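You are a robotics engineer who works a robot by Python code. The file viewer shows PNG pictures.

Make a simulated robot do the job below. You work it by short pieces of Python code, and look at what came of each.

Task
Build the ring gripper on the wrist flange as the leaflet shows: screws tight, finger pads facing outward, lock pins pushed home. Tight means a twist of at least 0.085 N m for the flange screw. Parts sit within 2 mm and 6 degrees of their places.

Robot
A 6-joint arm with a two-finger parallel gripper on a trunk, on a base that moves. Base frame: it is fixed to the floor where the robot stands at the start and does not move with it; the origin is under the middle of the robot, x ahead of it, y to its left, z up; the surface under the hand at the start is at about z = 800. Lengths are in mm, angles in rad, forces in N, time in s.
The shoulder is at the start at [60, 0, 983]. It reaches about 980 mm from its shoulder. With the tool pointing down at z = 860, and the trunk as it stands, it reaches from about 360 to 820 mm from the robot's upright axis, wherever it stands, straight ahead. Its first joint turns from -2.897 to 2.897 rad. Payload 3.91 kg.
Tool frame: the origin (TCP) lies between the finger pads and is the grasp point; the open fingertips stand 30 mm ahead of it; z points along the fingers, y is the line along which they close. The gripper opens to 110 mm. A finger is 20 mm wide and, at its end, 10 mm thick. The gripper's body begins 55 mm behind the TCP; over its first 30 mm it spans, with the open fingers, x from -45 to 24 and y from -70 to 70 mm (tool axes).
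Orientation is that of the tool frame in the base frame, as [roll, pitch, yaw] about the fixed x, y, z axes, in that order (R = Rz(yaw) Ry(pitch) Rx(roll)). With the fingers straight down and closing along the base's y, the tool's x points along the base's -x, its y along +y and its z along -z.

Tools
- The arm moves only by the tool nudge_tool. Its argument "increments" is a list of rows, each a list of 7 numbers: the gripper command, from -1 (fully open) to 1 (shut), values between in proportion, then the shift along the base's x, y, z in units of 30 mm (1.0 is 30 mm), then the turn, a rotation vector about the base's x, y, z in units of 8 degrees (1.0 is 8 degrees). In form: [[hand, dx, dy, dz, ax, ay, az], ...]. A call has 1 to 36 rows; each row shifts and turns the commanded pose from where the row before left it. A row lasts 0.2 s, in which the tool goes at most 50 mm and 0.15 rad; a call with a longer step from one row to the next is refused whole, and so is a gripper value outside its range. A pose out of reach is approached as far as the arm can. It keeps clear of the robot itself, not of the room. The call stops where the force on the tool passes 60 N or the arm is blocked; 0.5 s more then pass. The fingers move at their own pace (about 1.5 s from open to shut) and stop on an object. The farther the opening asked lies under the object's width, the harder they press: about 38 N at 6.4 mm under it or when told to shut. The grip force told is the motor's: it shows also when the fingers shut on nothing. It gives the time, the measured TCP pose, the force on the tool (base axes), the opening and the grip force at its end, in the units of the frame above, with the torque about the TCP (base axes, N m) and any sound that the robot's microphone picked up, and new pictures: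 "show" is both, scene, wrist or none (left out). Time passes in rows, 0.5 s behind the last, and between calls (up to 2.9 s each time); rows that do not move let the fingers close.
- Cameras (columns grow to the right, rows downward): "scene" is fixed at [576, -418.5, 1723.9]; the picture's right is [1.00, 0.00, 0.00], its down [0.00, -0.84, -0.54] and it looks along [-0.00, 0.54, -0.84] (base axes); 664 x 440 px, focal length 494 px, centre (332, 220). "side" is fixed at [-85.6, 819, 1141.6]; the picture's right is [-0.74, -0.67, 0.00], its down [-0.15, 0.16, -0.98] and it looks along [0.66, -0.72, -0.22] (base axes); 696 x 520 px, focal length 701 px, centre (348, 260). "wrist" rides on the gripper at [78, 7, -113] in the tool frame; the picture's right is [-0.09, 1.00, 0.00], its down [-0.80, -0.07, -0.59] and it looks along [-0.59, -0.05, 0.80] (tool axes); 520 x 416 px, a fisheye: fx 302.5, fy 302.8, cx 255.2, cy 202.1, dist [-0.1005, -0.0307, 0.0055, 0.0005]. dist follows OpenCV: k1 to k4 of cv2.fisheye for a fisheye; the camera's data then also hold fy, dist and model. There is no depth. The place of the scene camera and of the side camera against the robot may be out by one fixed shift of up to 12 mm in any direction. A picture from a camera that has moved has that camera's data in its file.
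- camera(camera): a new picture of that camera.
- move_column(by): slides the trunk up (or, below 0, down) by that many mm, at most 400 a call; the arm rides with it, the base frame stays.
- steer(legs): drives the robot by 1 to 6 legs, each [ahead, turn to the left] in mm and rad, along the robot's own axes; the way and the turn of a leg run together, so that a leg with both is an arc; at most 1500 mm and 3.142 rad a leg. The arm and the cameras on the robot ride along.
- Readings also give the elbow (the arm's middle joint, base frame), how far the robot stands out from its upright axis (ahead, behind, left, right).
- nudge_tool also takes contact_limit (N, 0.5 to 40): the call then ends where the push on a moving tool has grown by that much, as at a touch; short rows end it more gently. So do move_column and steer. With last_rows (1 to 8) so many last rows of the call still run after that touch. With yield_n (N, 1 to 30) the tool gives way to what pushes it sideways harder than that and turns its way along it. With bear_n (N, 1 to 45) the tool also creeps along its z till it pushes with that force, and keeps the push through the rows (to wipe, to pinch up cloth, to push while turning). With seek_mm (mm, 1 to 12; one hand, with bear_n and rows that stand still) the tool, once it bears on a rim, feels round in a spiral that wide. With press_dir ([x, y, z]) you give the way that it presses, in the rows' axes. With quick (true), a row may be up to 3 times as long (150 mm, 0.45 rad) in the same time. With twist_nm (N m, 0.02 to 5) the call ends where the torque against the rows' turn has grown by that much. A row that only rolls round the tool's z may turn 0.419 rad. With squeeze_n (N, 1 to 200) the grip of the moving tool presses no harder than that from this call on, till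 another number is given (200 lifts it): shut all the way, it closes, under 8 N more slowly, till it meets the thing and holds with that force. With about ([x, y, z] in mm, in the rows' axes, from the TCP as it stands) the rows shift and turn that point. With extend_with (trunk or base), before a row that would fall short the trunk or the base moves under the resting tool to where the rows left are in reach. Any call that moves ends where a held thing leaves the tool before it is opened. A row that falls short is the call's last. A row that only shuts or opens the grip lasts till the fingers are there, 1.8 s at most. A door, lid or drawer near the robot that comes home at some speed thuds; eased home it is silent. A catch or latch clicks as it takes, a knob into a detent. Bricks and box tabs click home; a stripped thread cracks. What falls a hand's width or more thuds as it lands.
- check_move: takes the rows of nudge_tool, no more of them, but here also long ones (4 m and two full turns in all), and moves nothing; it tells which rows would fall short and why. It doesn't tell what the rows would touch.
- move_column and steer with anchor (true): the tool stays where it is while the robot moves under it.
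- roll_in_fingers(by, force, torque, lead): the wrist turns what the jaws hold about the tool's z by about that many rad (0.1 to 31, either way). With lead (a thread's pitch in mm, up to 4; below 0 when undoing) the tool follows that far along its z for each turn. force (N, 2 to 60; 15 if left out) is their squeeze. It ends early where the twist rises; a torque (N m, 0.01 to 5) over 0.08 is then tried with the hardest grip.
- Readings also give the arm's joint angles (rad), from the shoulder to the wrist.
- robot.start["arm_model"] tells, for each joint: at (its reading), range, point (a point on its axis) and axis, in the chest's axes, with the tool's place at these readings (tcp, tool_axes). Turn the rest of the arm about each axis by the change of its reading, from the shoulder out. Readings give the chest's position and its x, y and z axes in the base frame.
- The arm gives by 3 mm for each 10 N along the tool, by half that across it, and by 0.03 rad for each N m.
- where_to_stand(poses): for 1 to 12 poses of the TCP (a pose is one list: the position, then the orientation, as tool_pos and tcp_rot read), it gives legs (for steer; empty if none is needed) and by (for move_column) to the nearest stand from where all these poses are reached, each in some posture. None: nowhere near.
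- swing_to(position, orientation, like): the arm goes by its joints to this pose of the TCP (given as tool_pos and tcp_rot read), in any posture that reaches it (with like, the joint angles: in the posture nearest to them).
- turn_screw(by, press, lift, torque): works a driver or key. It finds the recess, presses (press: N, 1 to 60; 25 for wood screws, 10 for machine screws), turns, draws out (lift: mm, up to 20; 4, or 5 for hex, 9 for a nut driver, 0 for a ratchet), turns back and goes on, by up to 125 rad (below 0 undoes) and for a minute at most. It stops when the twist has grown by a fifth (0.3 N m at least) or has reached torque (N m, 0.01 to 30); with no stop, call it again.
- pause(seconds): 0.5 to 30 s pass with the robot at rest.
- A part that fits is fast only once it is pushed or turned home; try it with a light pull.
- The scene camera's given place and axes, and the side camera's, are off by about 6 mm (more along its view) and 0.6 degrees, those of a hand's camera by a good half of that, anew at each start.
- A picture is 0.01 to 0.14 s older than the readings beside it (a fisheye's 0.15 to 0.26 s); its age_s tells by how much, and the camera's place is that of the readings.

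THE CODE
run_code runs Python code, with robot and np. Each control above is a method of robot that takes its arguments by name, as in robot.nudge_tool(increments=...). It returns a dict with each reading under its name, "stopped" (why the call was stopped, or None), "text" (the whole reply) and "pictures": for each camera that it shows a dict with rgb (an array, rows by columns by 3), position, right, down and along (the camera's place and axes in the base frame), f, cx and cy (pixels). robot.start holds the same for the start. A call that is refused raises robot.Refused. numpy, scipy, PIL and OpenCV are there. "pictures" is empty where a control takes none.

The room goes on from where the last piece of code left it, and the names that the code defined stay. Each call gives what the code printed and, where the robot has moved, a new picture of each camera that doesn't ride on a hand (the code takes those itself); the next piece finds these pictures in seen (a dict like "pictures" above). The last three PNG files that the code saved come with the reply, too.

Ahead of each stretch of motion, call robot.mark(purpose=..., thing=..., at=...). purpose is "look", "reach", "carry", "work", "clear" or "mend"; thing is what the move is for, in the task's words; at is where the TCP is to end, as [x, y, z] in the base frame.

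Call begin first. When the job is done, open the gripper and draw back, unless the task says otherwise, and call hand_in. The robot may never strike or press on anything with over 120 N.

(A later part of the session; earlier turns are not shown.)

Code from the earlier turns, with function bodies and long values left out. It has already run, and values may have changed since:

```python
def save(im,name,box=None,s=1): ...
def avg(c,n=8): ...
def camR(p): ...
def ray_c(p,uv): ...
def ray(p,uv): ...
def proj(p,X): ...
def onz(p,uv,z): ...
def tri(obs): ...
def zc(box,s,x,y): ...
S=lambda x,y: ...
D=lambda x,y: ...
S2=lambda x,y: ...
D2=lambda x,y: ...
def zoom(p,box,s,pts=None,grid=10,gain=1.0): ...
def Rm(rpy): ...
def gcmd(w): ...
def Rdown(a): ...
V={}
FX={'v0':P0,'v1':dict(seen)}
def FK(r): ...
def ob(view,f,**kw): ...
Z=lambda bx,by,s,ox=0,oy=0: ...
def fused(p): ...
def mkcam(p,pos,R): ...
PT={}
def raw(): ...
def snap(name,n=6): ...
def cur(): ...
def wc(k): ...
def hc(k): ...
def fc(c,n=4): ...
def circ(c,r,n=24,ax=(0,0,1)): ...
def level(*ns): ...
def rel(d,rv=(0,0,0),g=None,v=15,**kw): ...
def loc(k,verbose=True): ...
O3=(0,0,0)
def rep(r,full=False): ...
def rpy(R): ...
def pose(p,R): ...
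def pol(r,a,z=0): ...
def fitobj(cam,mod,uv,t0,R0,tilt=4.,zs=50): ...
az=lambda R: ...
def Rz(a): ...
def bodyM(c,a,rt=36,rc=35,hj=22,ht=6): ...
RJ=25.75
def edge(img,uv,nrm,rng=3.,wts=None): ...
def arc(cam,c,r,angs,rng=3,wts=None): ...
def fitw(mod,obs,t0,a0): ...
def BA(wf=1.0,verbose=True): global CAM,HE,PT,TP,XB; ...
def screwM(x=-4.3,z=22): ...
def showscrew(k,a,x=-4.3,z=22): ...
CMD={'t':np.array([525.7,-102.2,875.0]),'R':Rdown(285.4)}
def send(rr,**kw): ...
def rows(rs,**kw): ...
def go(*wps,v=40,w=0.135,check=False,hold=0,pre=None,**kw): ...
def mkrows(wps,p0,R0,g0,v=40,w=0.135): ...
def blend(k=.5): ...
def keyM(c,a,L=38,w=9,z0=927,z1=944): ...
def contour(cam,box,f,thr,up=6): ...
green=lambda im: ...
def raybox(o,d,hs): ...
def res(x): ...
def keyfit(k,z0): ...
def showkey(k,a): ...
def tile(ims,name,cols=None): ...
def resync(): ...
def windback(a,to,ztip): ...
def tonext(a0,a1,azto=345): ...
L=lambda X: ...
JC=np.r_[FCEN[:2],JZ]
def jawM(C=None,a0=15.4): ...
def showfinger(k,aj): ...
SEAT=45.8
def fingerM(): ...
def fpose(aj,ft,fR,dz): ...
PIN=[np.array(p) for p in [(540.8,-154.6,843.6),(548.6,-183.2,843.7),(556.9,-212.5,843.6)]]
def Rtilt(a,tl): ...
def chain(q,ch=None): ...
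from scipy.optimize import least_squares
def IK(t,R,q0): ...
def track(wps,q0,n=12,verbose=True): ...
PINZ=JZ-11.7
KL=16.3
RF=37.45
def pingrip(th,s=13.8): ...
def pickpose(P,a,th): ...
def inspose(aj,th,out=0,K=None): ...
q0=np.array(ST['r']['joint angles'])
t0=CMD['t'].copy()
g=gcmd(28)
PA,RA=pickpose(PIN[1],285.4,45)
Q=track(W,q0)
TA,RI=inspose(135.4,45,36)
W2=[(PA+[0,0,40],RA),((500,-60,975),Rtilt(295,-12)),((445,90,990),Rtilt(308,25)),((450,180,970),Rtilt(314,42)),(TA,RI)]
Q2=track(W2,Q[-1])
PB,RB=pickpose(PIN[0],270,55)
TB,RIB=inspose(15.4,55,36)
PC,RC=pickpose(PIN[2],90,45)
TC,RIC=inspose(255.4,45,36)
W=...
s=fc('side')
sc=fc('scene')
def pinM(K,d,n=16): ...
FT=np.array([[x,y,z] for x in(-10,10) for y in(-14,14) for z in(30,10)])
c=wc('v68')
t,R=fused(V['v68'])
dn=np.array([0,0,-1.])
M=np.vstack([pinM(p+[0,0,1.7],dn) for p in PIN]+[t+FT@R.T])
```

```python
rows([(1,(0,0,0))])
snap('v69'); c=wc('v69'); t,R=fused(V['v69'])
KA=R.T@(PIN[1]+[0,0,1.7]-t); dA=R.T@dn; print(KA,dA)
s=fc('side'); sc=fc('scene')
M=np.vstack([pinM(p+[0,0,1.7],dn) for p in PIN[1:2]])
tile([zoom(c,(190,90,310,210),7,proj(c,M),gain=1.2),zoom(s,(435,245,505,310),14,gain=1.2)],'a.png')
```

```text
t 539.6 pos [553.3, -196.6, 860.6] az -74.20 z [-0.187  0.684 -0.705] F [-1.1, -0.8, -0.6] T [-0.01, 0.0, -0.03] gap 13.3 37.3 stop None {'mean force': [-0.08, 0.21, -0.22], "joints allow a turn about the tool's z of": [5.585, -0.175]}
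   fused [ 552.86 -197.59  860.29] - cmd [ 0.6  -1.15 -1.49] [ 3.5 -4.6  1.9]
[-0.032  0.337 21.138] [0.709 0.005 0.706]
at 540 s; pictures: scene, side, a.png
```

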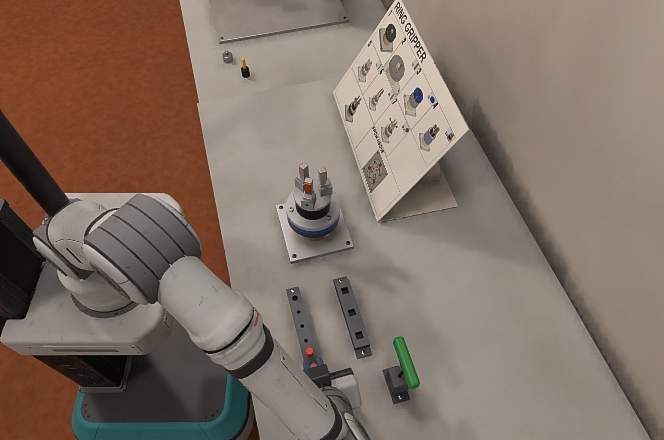

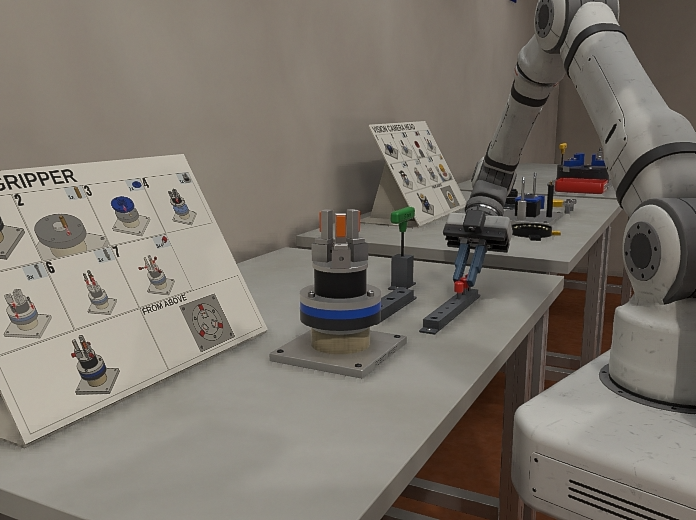

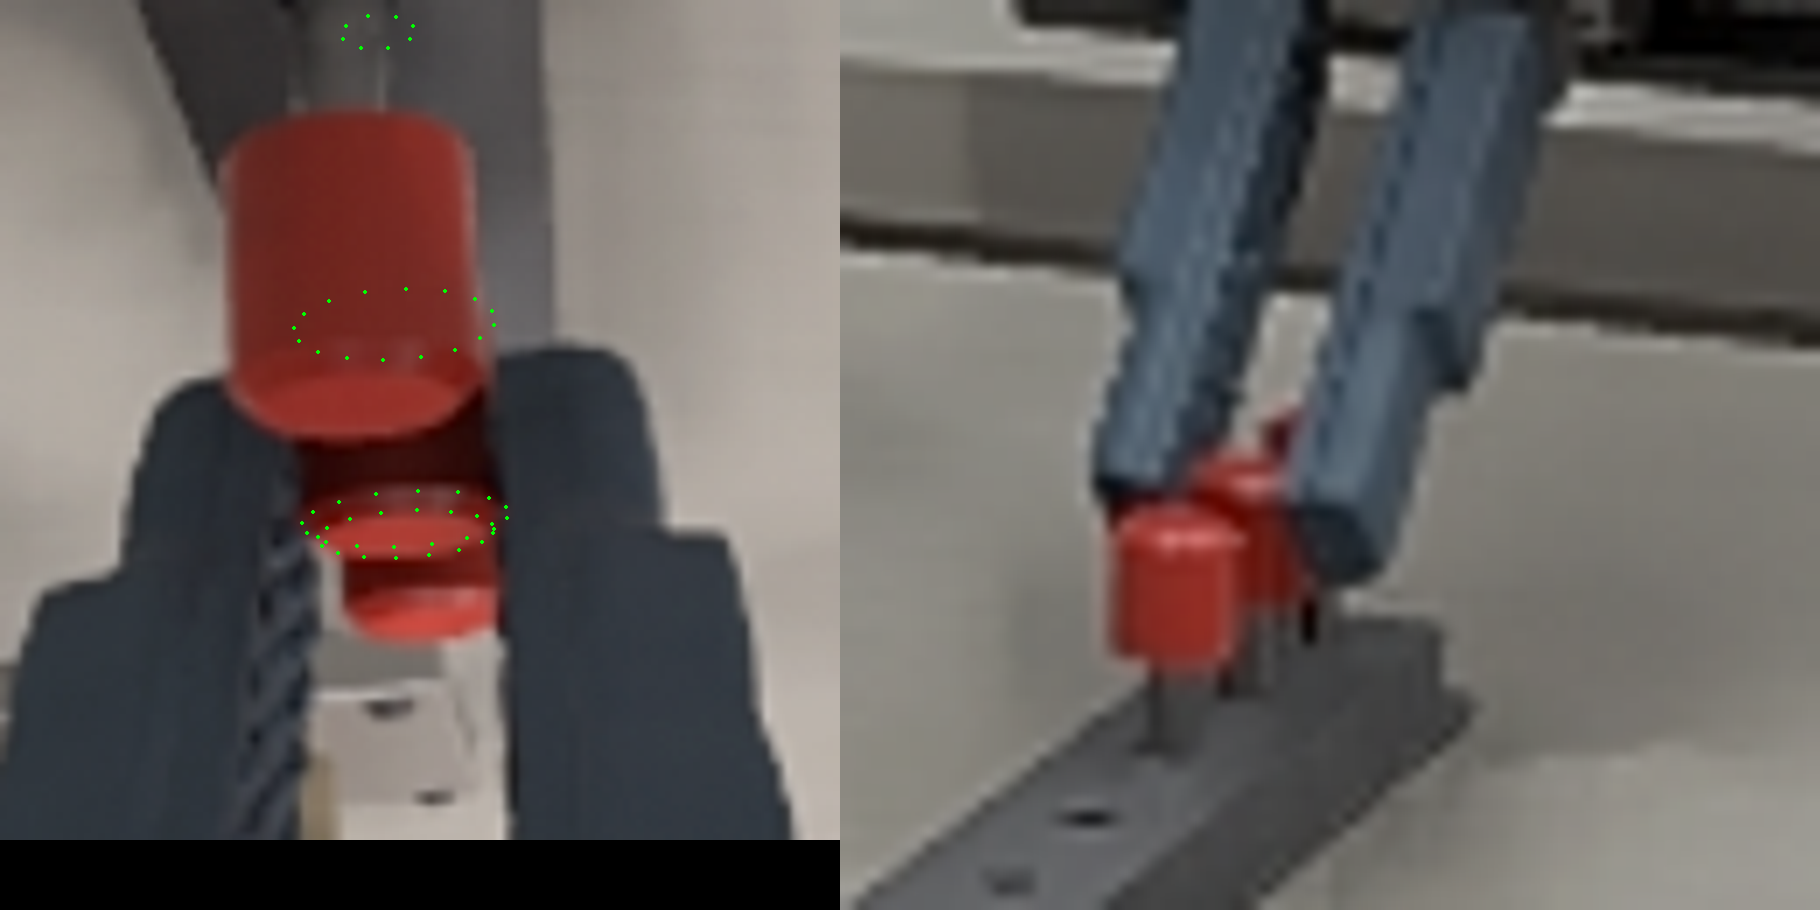

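```python
KA[1]=0.; dA=np.array([.709,0,.705])
TA,RI=inspose(135.4,45,36,KA); TAh=inspose(135.4,45,0,KA)[0]
robot.mark(purpose='carry',thing='lock pin',at=[float(x) for x in TA])
t0=CMD['t'].copy()
W=[(t0+[0,0,30],RA),(t0+[-2,2,66],RA),((500,-70,985),Rtilt(295,-14)),((440,85,990),Rtilt(308,24)),((436,185,970),Rtilt(314,42)),(TA+pol(16,150,2),RI),(TA,RI)]
go(*W,check=True)
go(*W,v=36,hold=3)
def holeP(aj): return np.array([JC[0],JC[1],PINZ])+pol(RF,aj)
def showpin(k,aj,K,d,L=42):
    snap(k); c=wc(k); t,R=fused(V[k]); s=fc('side'); sc=fc('scene'); FX[k]={'side':s,'scene':sc}
    H=holeP(aj); Pm=pinM(t+R@K,R@d); tip=t+R@(K+L*d)
    print('tip-hole (out,tang,up)',Rz(aj).T@(tip-H),'dir',Rz(aj).T@(R@d))
    Jm=np.vstack([circ(H,3.2,12,pol(1,aj)),H+np.array([[0,y,z] for y in(-11.7,11.7) for z in(-11.7,11.7)])@Rz(aj).T])
    bx=(195,65,300,185)
    tile([zoom(c,bx,9,gain=1.2),zoom(c,bx,9,proj(c,np.vstack([Pm,Jm])),gain=1.2)],'a.png')
    J=H+pol(20,aj); u=proj(s,J)[0].astype(int); v=proj(sc,J)[0].astype(int); b1=(u[0]-35,u[1]-35,u[0]+35,u[1]+25); b2=(v[0]-25,v[1]-25,v[0]+25,v[1]+25)
    M=np.vstack([Pm[16:],Jm[-4:]])
    tile([zoom(s,b1,14,proj(s,M),gain=1.3),zoom(sc,b2,17,proj(sc,M))],'b.png')
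    tile([zoom(c,(0,0,520,260),3,proj(c,np.array([PT[n] for n in['pA','pB','pC','pD']])),gain=1.1)],'c.png')
showpin('v70',135.4,KA,dA)
```

```text
18 every row is in reach
t 544.1 pos [468.3, 208.8, 956.5] az -44.63 z [ 0.502 -0.493 -0.71 ] F [0.2, 0.0, -1.2] T [-0.02, -0.02, 0.01] gap 13.3 37.9 stop None {'mean force': [0.02, 0.14, -0.33], "joints allow a turn about the tool's z of": [3.665, -2.094]}
   fused [468.79 209.43 956.42] - cmd [-0.21 -0.49  0.55] [4.8 1.1 1.1]
tip-hole (out,tang,up) [10.174  0.389  0.435] dir [-1.    -0.001 -0.001]
at 544 s; pictures: scene, side, a.png, b.png, c.png
```

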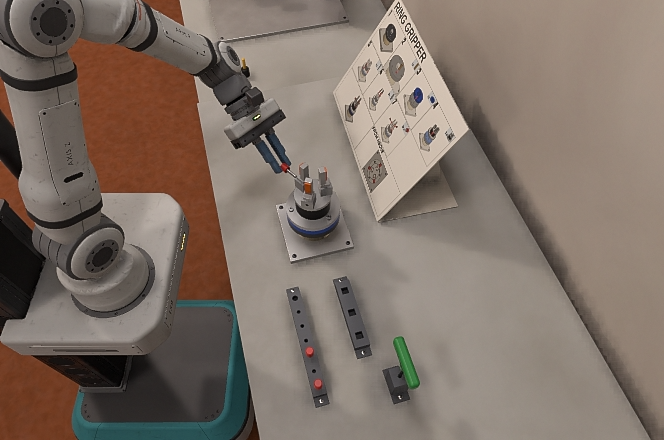

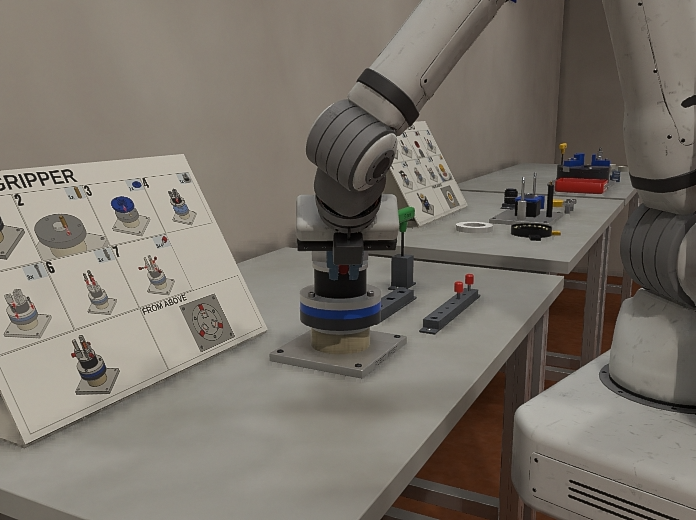

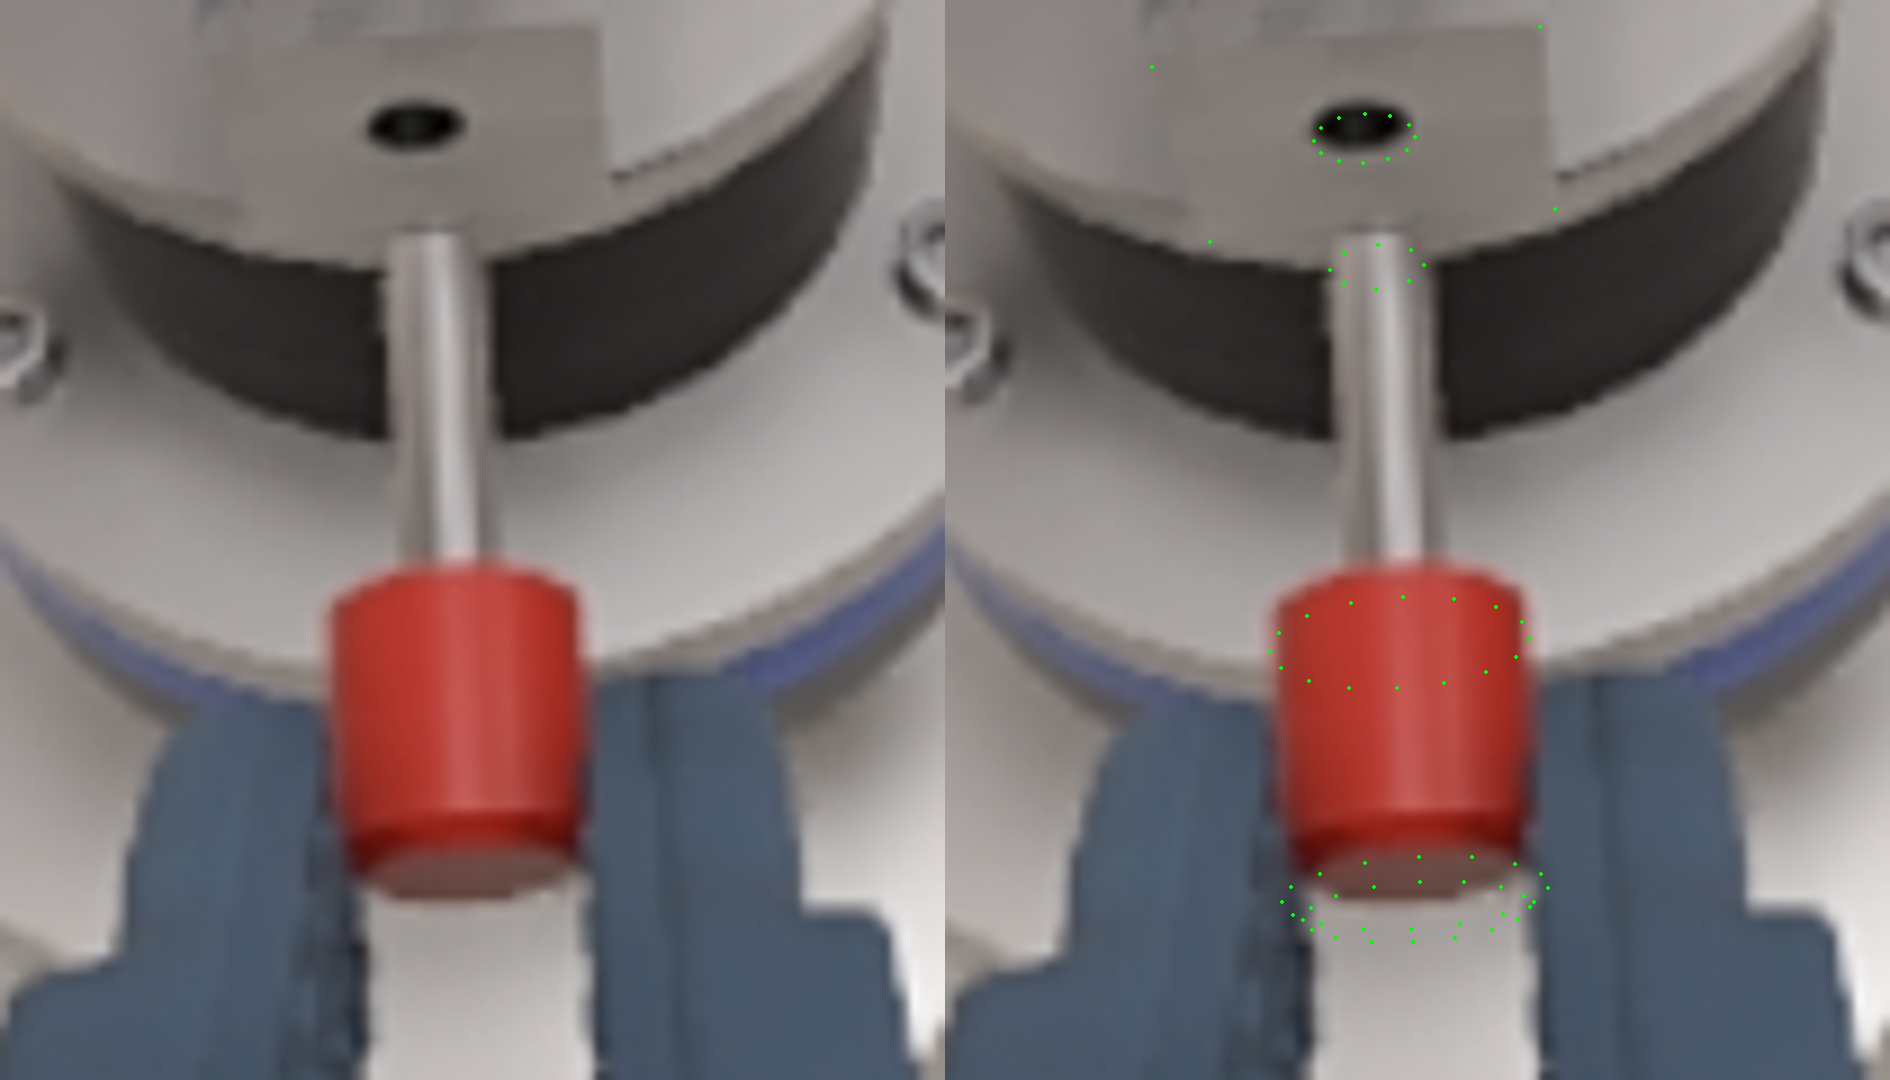

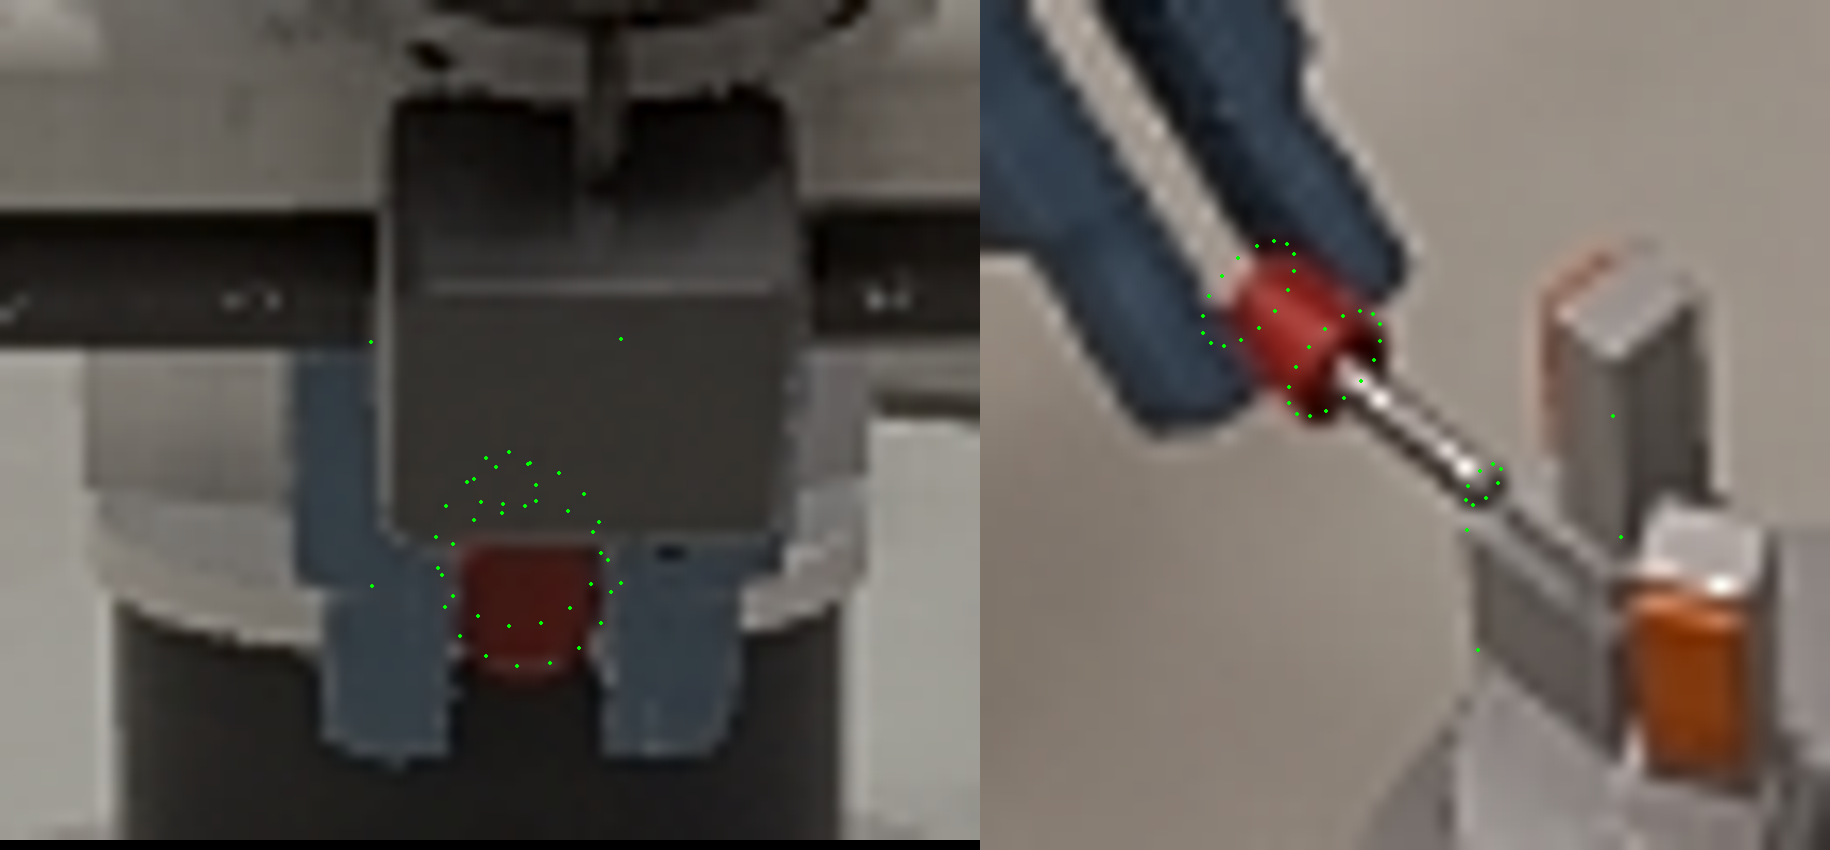

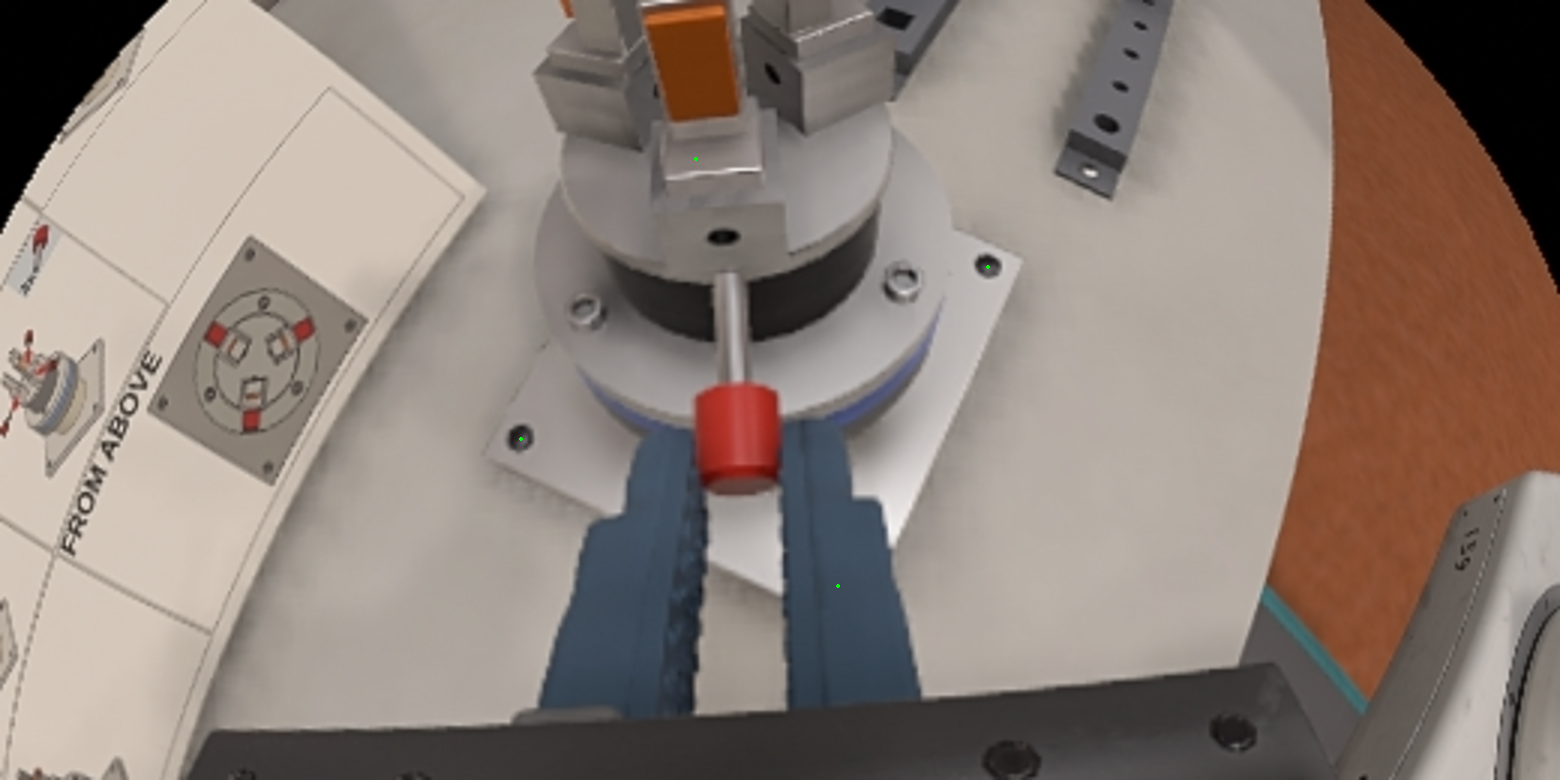

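```python
snap('v71',10)
bx=(222,80,272,172)
tile([zoom(V['v69'],bx,12,gain=1.2),zoom(V['v70'],bx,12,gain=1.2),zoom(V['v71'],bx,12,gain=1.2)],'a.png')
```

```text
at 544 s; pictures: a.png
```

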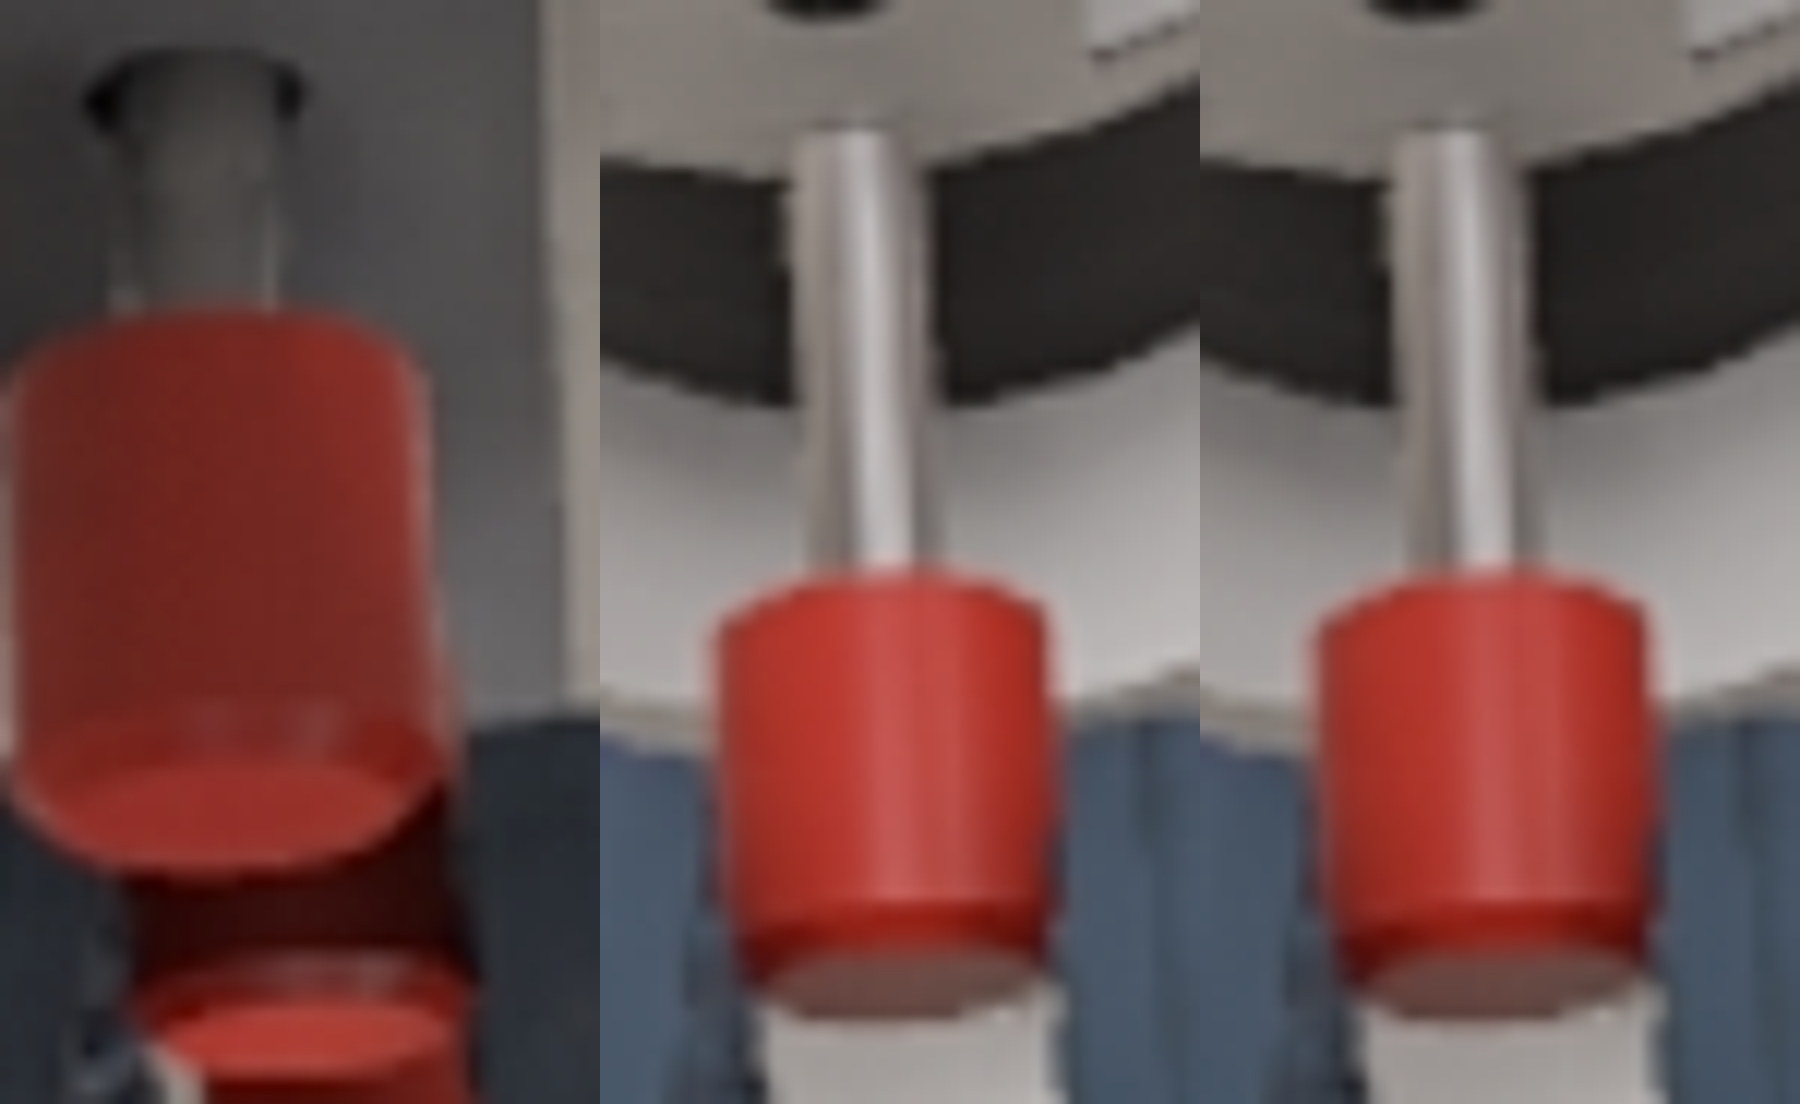

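```python
from scipy.spatial import ConvexHull
def hulld(uv,P):
    h=ConvexHull(P); return (uv@h.equations[:,:2].T+h.equations[:,2]).max(1)
def knobP(K,d,r,ch,kl,n=48): return np.vstack([circ(K,r-ch,n,d),circ(K+ch*d,r,n,d),circ(K+kl*d,r,n,d)])
red=lambda im:(im[...,0]-(im[...,1]+im[...,2])/2)/(im.sum(-1)/3+10)
def unit(v): return np.array(v,float)/np.linalg.norm(v)
def ell(cam,C,r,ax,n=40,rng=1.5):
    P=proj(cam,circ(C,r,n,ax)); tg_=np.roll(P,-1,0)-np.roll(P,1,0); nn=np.stack([tg_[:,1],-tg_[:,0]],1); nn/=np.linalg.norm(nn,axis=1)[:,None]
    return edge(cam['rgb'],P,nn,rng)
# shape from the near pin in v68
c=wc('v68'); P0=proj(c,knobP(PIN[2]+[0,0,1.9],dn,7.5,1.1,16)); h=ConvexHull(P0); Pv=P0[h.vertices]
def dens(Pv,n=70):
    Pc=np.vstack([Pv,Pv[:1]]); L=np.r_[0,np.cumsum(np.linalg.norm(np.diff(Pc,axis=0),axis=1))]; s=np.linspace(0,L[-1],n,endpoint=False)
    P=np.stack([np.interp(s,L,Pc[:,k]) for k in range(2)],1); tg_=np.roll(P,-1,0)-np.roll(P,1,0); nn=np.stack([tg_[:,1],-tg_[:,0]],1); return P,nn/np.linalg.norm(nn,axis=1)[:,None]
uv68,st=edge(c['rgb'],*dens(Pv),2.)
e1=pol(1,15.4)
f=lambda x:hulld(uv68,proj(c,knobP(PIN[2]+x[0]*e1+[0,0,x[1]],dn,x[2],x[3],x[4])))
s_=least_squares(f,[0,1.9,7.5,1.1,16],loss='soft_l1',f_scale=.3); print(s_.x,np.abs(s_.fun).mean())
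r_,ch_,kl_=s_.x[2:]
h71=hc('v71'); K0=KA+2.2*dA
P0=proj(h71,knobP(K0,dA,r_,ch_,kl_)); uv71,st=edge(h71['rgb'],*dens(P0[ConvexHull(P0).vertices]),2.)
uvT,st=ell(h71,K0,r_-ch_,dA)
eA=np.array([dA[2],0,-dA[0]])
def pp(x): return KA+x[0]*dA+x[1]*eA+[0,x[2],0],unit(dA+x[3]*eA+[0,x[4],0])
def f(x):
    K,d=pp(x); return np.r_[hulld(uv71,proj(h71,knobP(K,d,r_,ch_,kl_))),hulld(uvT,proj(h71,circ(K,r_-ch_,48,d))),x[1]/1.]
s2=least_squares(f,[2.2,0,0,0,0],loss='soft_l1',f_scale=.3); print(s2.x,np.abs(s2.fun).mean())
K1,d1=pp(s2.x)
c71=wc('v71'); H=holeP(135.4)
uvH,st=ell(c71,H+pol(-.7,135.4),3.2,pol(1,135.4))
f=lambda x:hulld(uvH,proj(c71,circ(H+Rz(135.4)@np.array([x[0],x[1],0]),x[2],48,pol(1,135.4))))
s3=least_squares(f,[-.7,0,3.2]); print('hole',s3.x)
bx=(215,65,280,172)
Mh=np.vstack([knobP(K1,d1,r_,ch_,kl_,24)]+[circ(K1+s*d1,3.,12,d1) for s in (24,32,39.5)])
tile([zoom(c,(215,95,265,160),11,uv68),zoom(h71,bx,10,np.vstack([uv71,uvT,uvH]),gain=1.2),zoom(h71,bx,10,proj(h71,Mh),gain=1.2)],'a.png')
t,R=fused(V['v71']); sc=fc('scene',10); s=fc('side',10)
Jm=JC+np.array([[x,y,z] for x in(14.05,RF) for y in(-11.7,11.7) for z in(0,-23.4)])@Rz(135.4).T
Fm=JC+pol(RJ,135.4,SEAT)+fingerM()[:4]@Rz(135.4).T
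M=np.vstack([t+Mh[24:]@R.T,Jm,Fm,t+np.array([[x,y,30] for x in(-10,10) for y in(-16.6,-6.6,6.6,16.6)])@R.T])
tile([zoom(sc,(272,154,312,192),24),zoom(sc,(272,154,312,192),24,proj(sc,M))],'b.png')
```

```text
[ 0.097  1.659  7.326  1.253 16.058] 0.34071200777405997
[ 2.433 -0.614 -0.069  0.008  0.006] 0.22612616408553954
hole [-0.961 -0.16   3.077]
at 544 s; pictures: a.png, b.png
```

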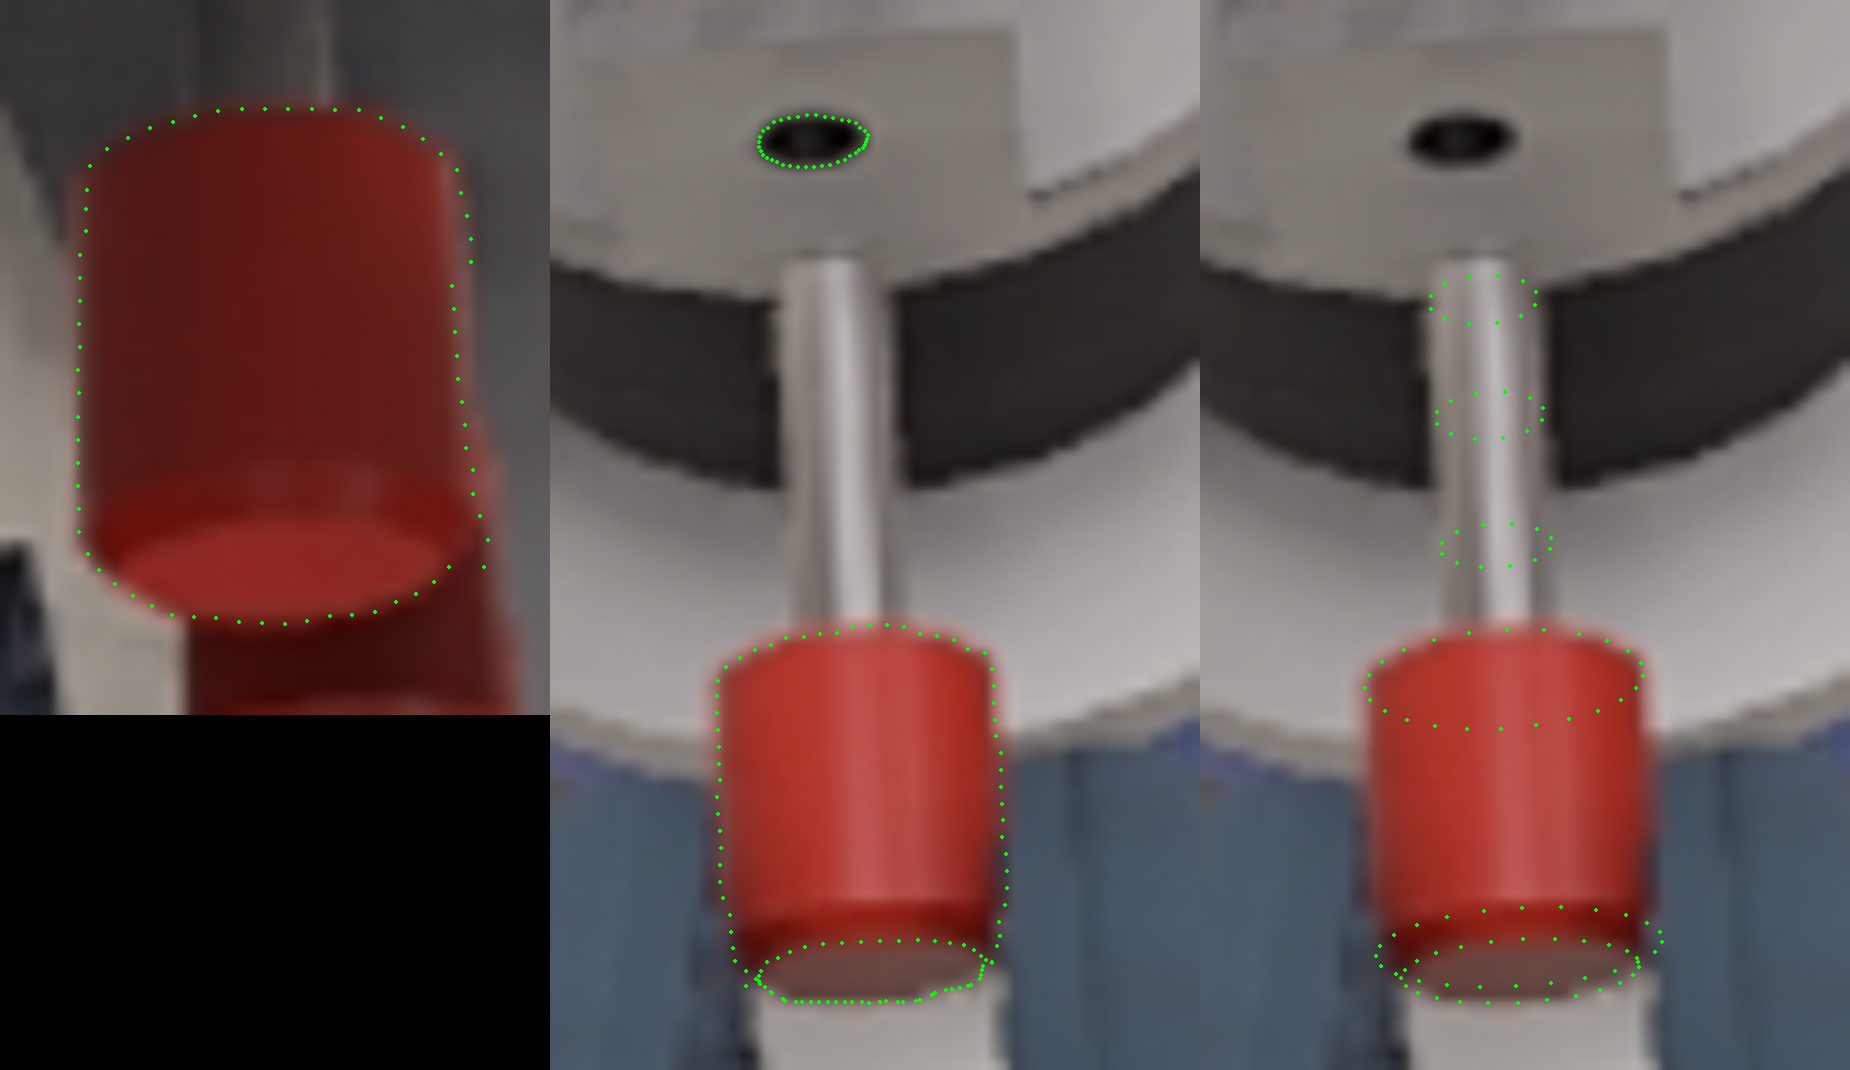

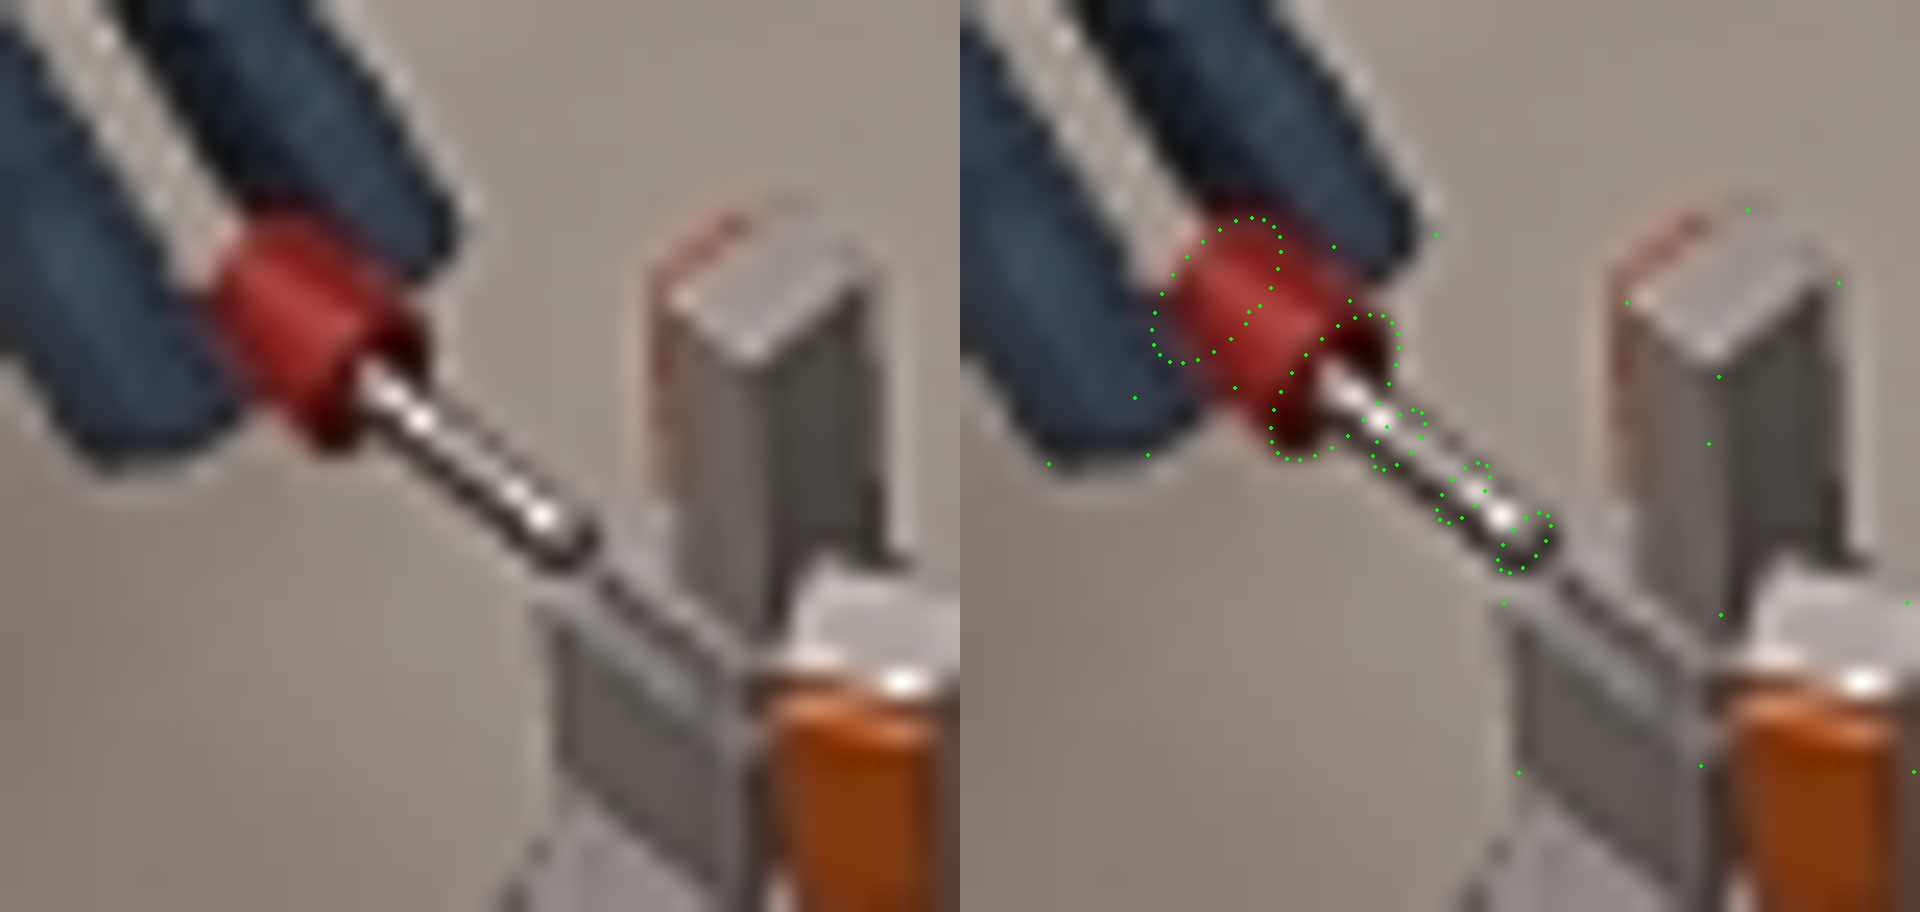

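```python
s66=FX['v66']['side']; s66=dict(s66); s66['rgb']=((FX['v66']['side']['rgb'].astype(float)+FX['v65']['side']['rgb'])/2).astype(np.uint8)
uvS,st=ell(s66,H,3.1,pol(1,135.4),24,1.3)
f=lambda x:hulld(uvS,proj(s66,circ(H+Rz(135.4)@np.array([0,x[0],x[1]]),x[2],48,pol(1,135.4))))
s4=least_squares(f,[0,0,3.2],loss='soft_l1',f_scale=.2); print('hole side',s4.x)
Kw,dw=t+R@K1,R@d1; print(Rz(135.4).T@(Kw-H),Rz(135.4).T@(Kw+40.7*dw-H))
M=np.vstack([circ(Kw,r_-ch_,24,dw),circ(Kw+ch_*dw,r_,24,dw),t+np.array([[-10,y,30] for y in(-16.6,-12,-6.6,6.6,12,16.6)])@R.T])
bx=(326,240,362,285)
tile([zoom(s66,bx,18,np.vstack([uvS,proj(s66,Jm[4:])]),gain=1.3),zoom(s,bx,18,gain=1.6),zoom(s,bx,18,proj(s,M),gain=1.6)],'a.png')
```

```text
hole side [-0.108  0.351  3.132]
[49.736  0.361 -0.128] [9.038 0.552 0.14 ]
at 544 s; pictures: a.png
```

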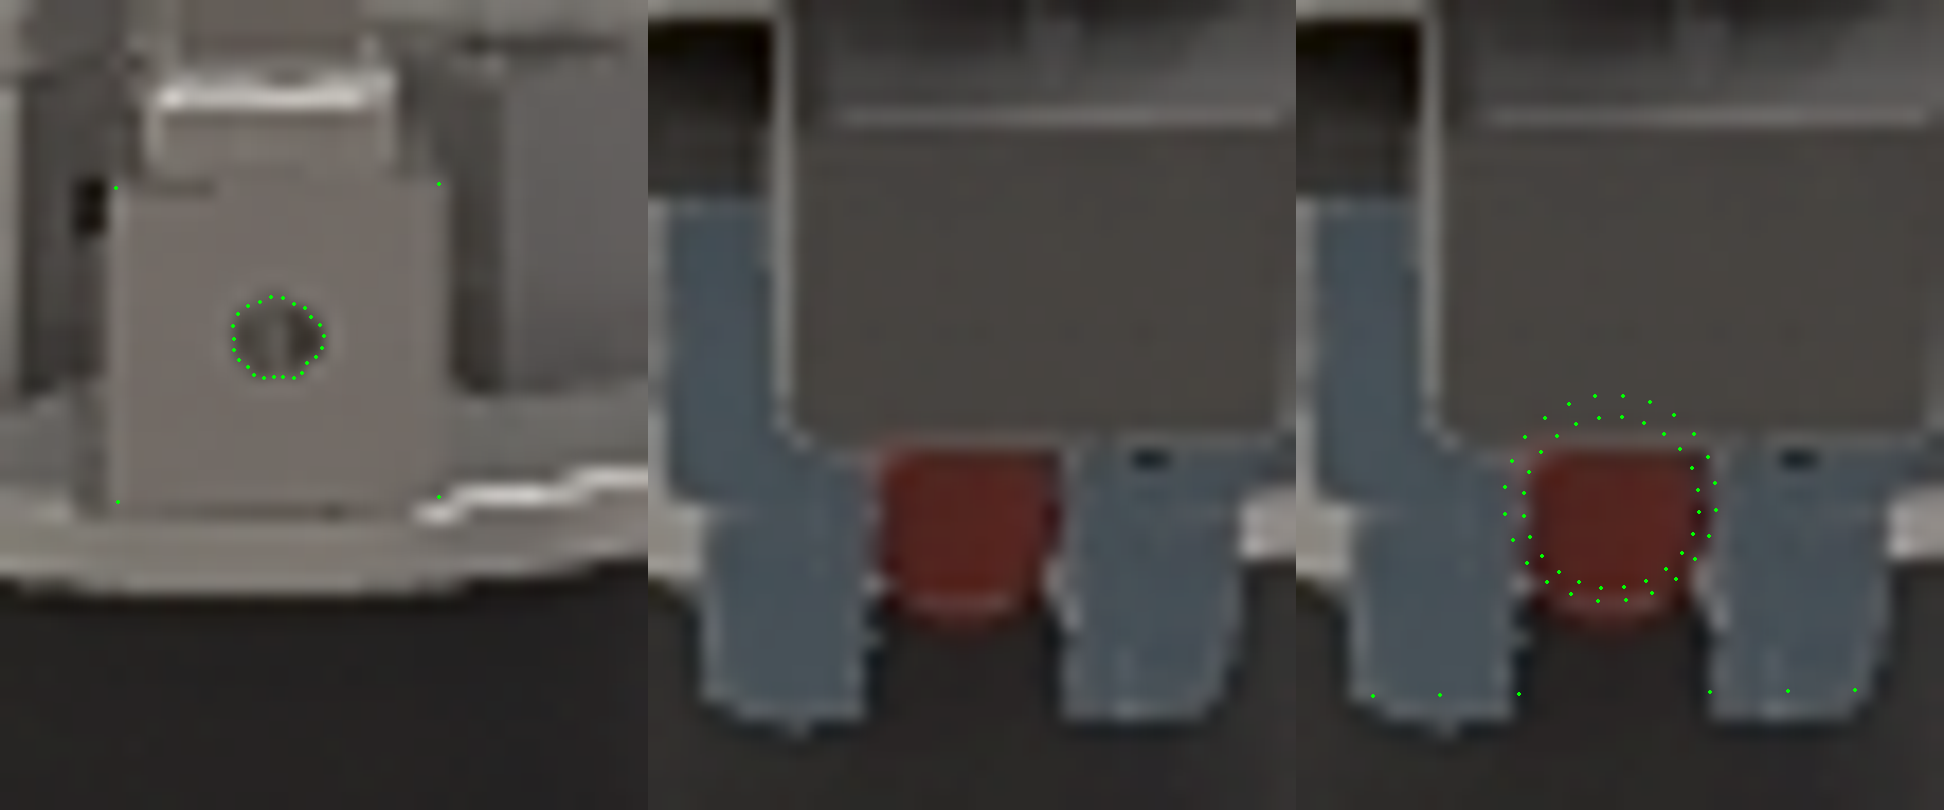

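```python
KL=16.1
def pinM(K,d,n=16,L=40.7):
    return np.vstack([circ(K,6.1,n,d),circ(K+1.25*d,7.35,n,d),circ(K+KL*d,7.35,n,d),circ(K+L*d,2.7,8,d)])
def J3(aj,o,tn,u): return Rz(aj)@np.array([o,tn,u],float)
robot.mark(purpose='work',thing='lock pin',at=[float(x) for x in CMD['t']+J3(135.4,-33.6,-.6,1.65)])
rows([(1,J3(135.4,-4,-.45,1.3)),(1,J3(135.4,-2.5,-.15,.35)),(1,J3(135.4,-.8,0,0)),(1,O3),(1,O3)])
showpin('v72',135.4,K1,d1,40.7)
```

```text
t 545.2 pos [474.8, 204.2, 955.7] az -44.63 z [ 0.504 -0.493 -0.71 ] F [0.2, -0.6, 0.3] T [-0.03, 0.0, 0.01] gap 13.3 38.0 stop None {'mean force': [0.01, -0.27, -0.05], "joints allow a turn about the tool's z of": [3.665, -2.094]}
   fused [474.78 205.13 955.7 ] - cmd [ 0.17 -0.09 -1.82] [3.7 0.4 1.4]
tip-hole (out,tang,up) [ 1.729 -0.613 -0.507] dir [-1.     0.004  0.008]
at 545 s; pictures: scene, side, a.png, b.png, c.png
```

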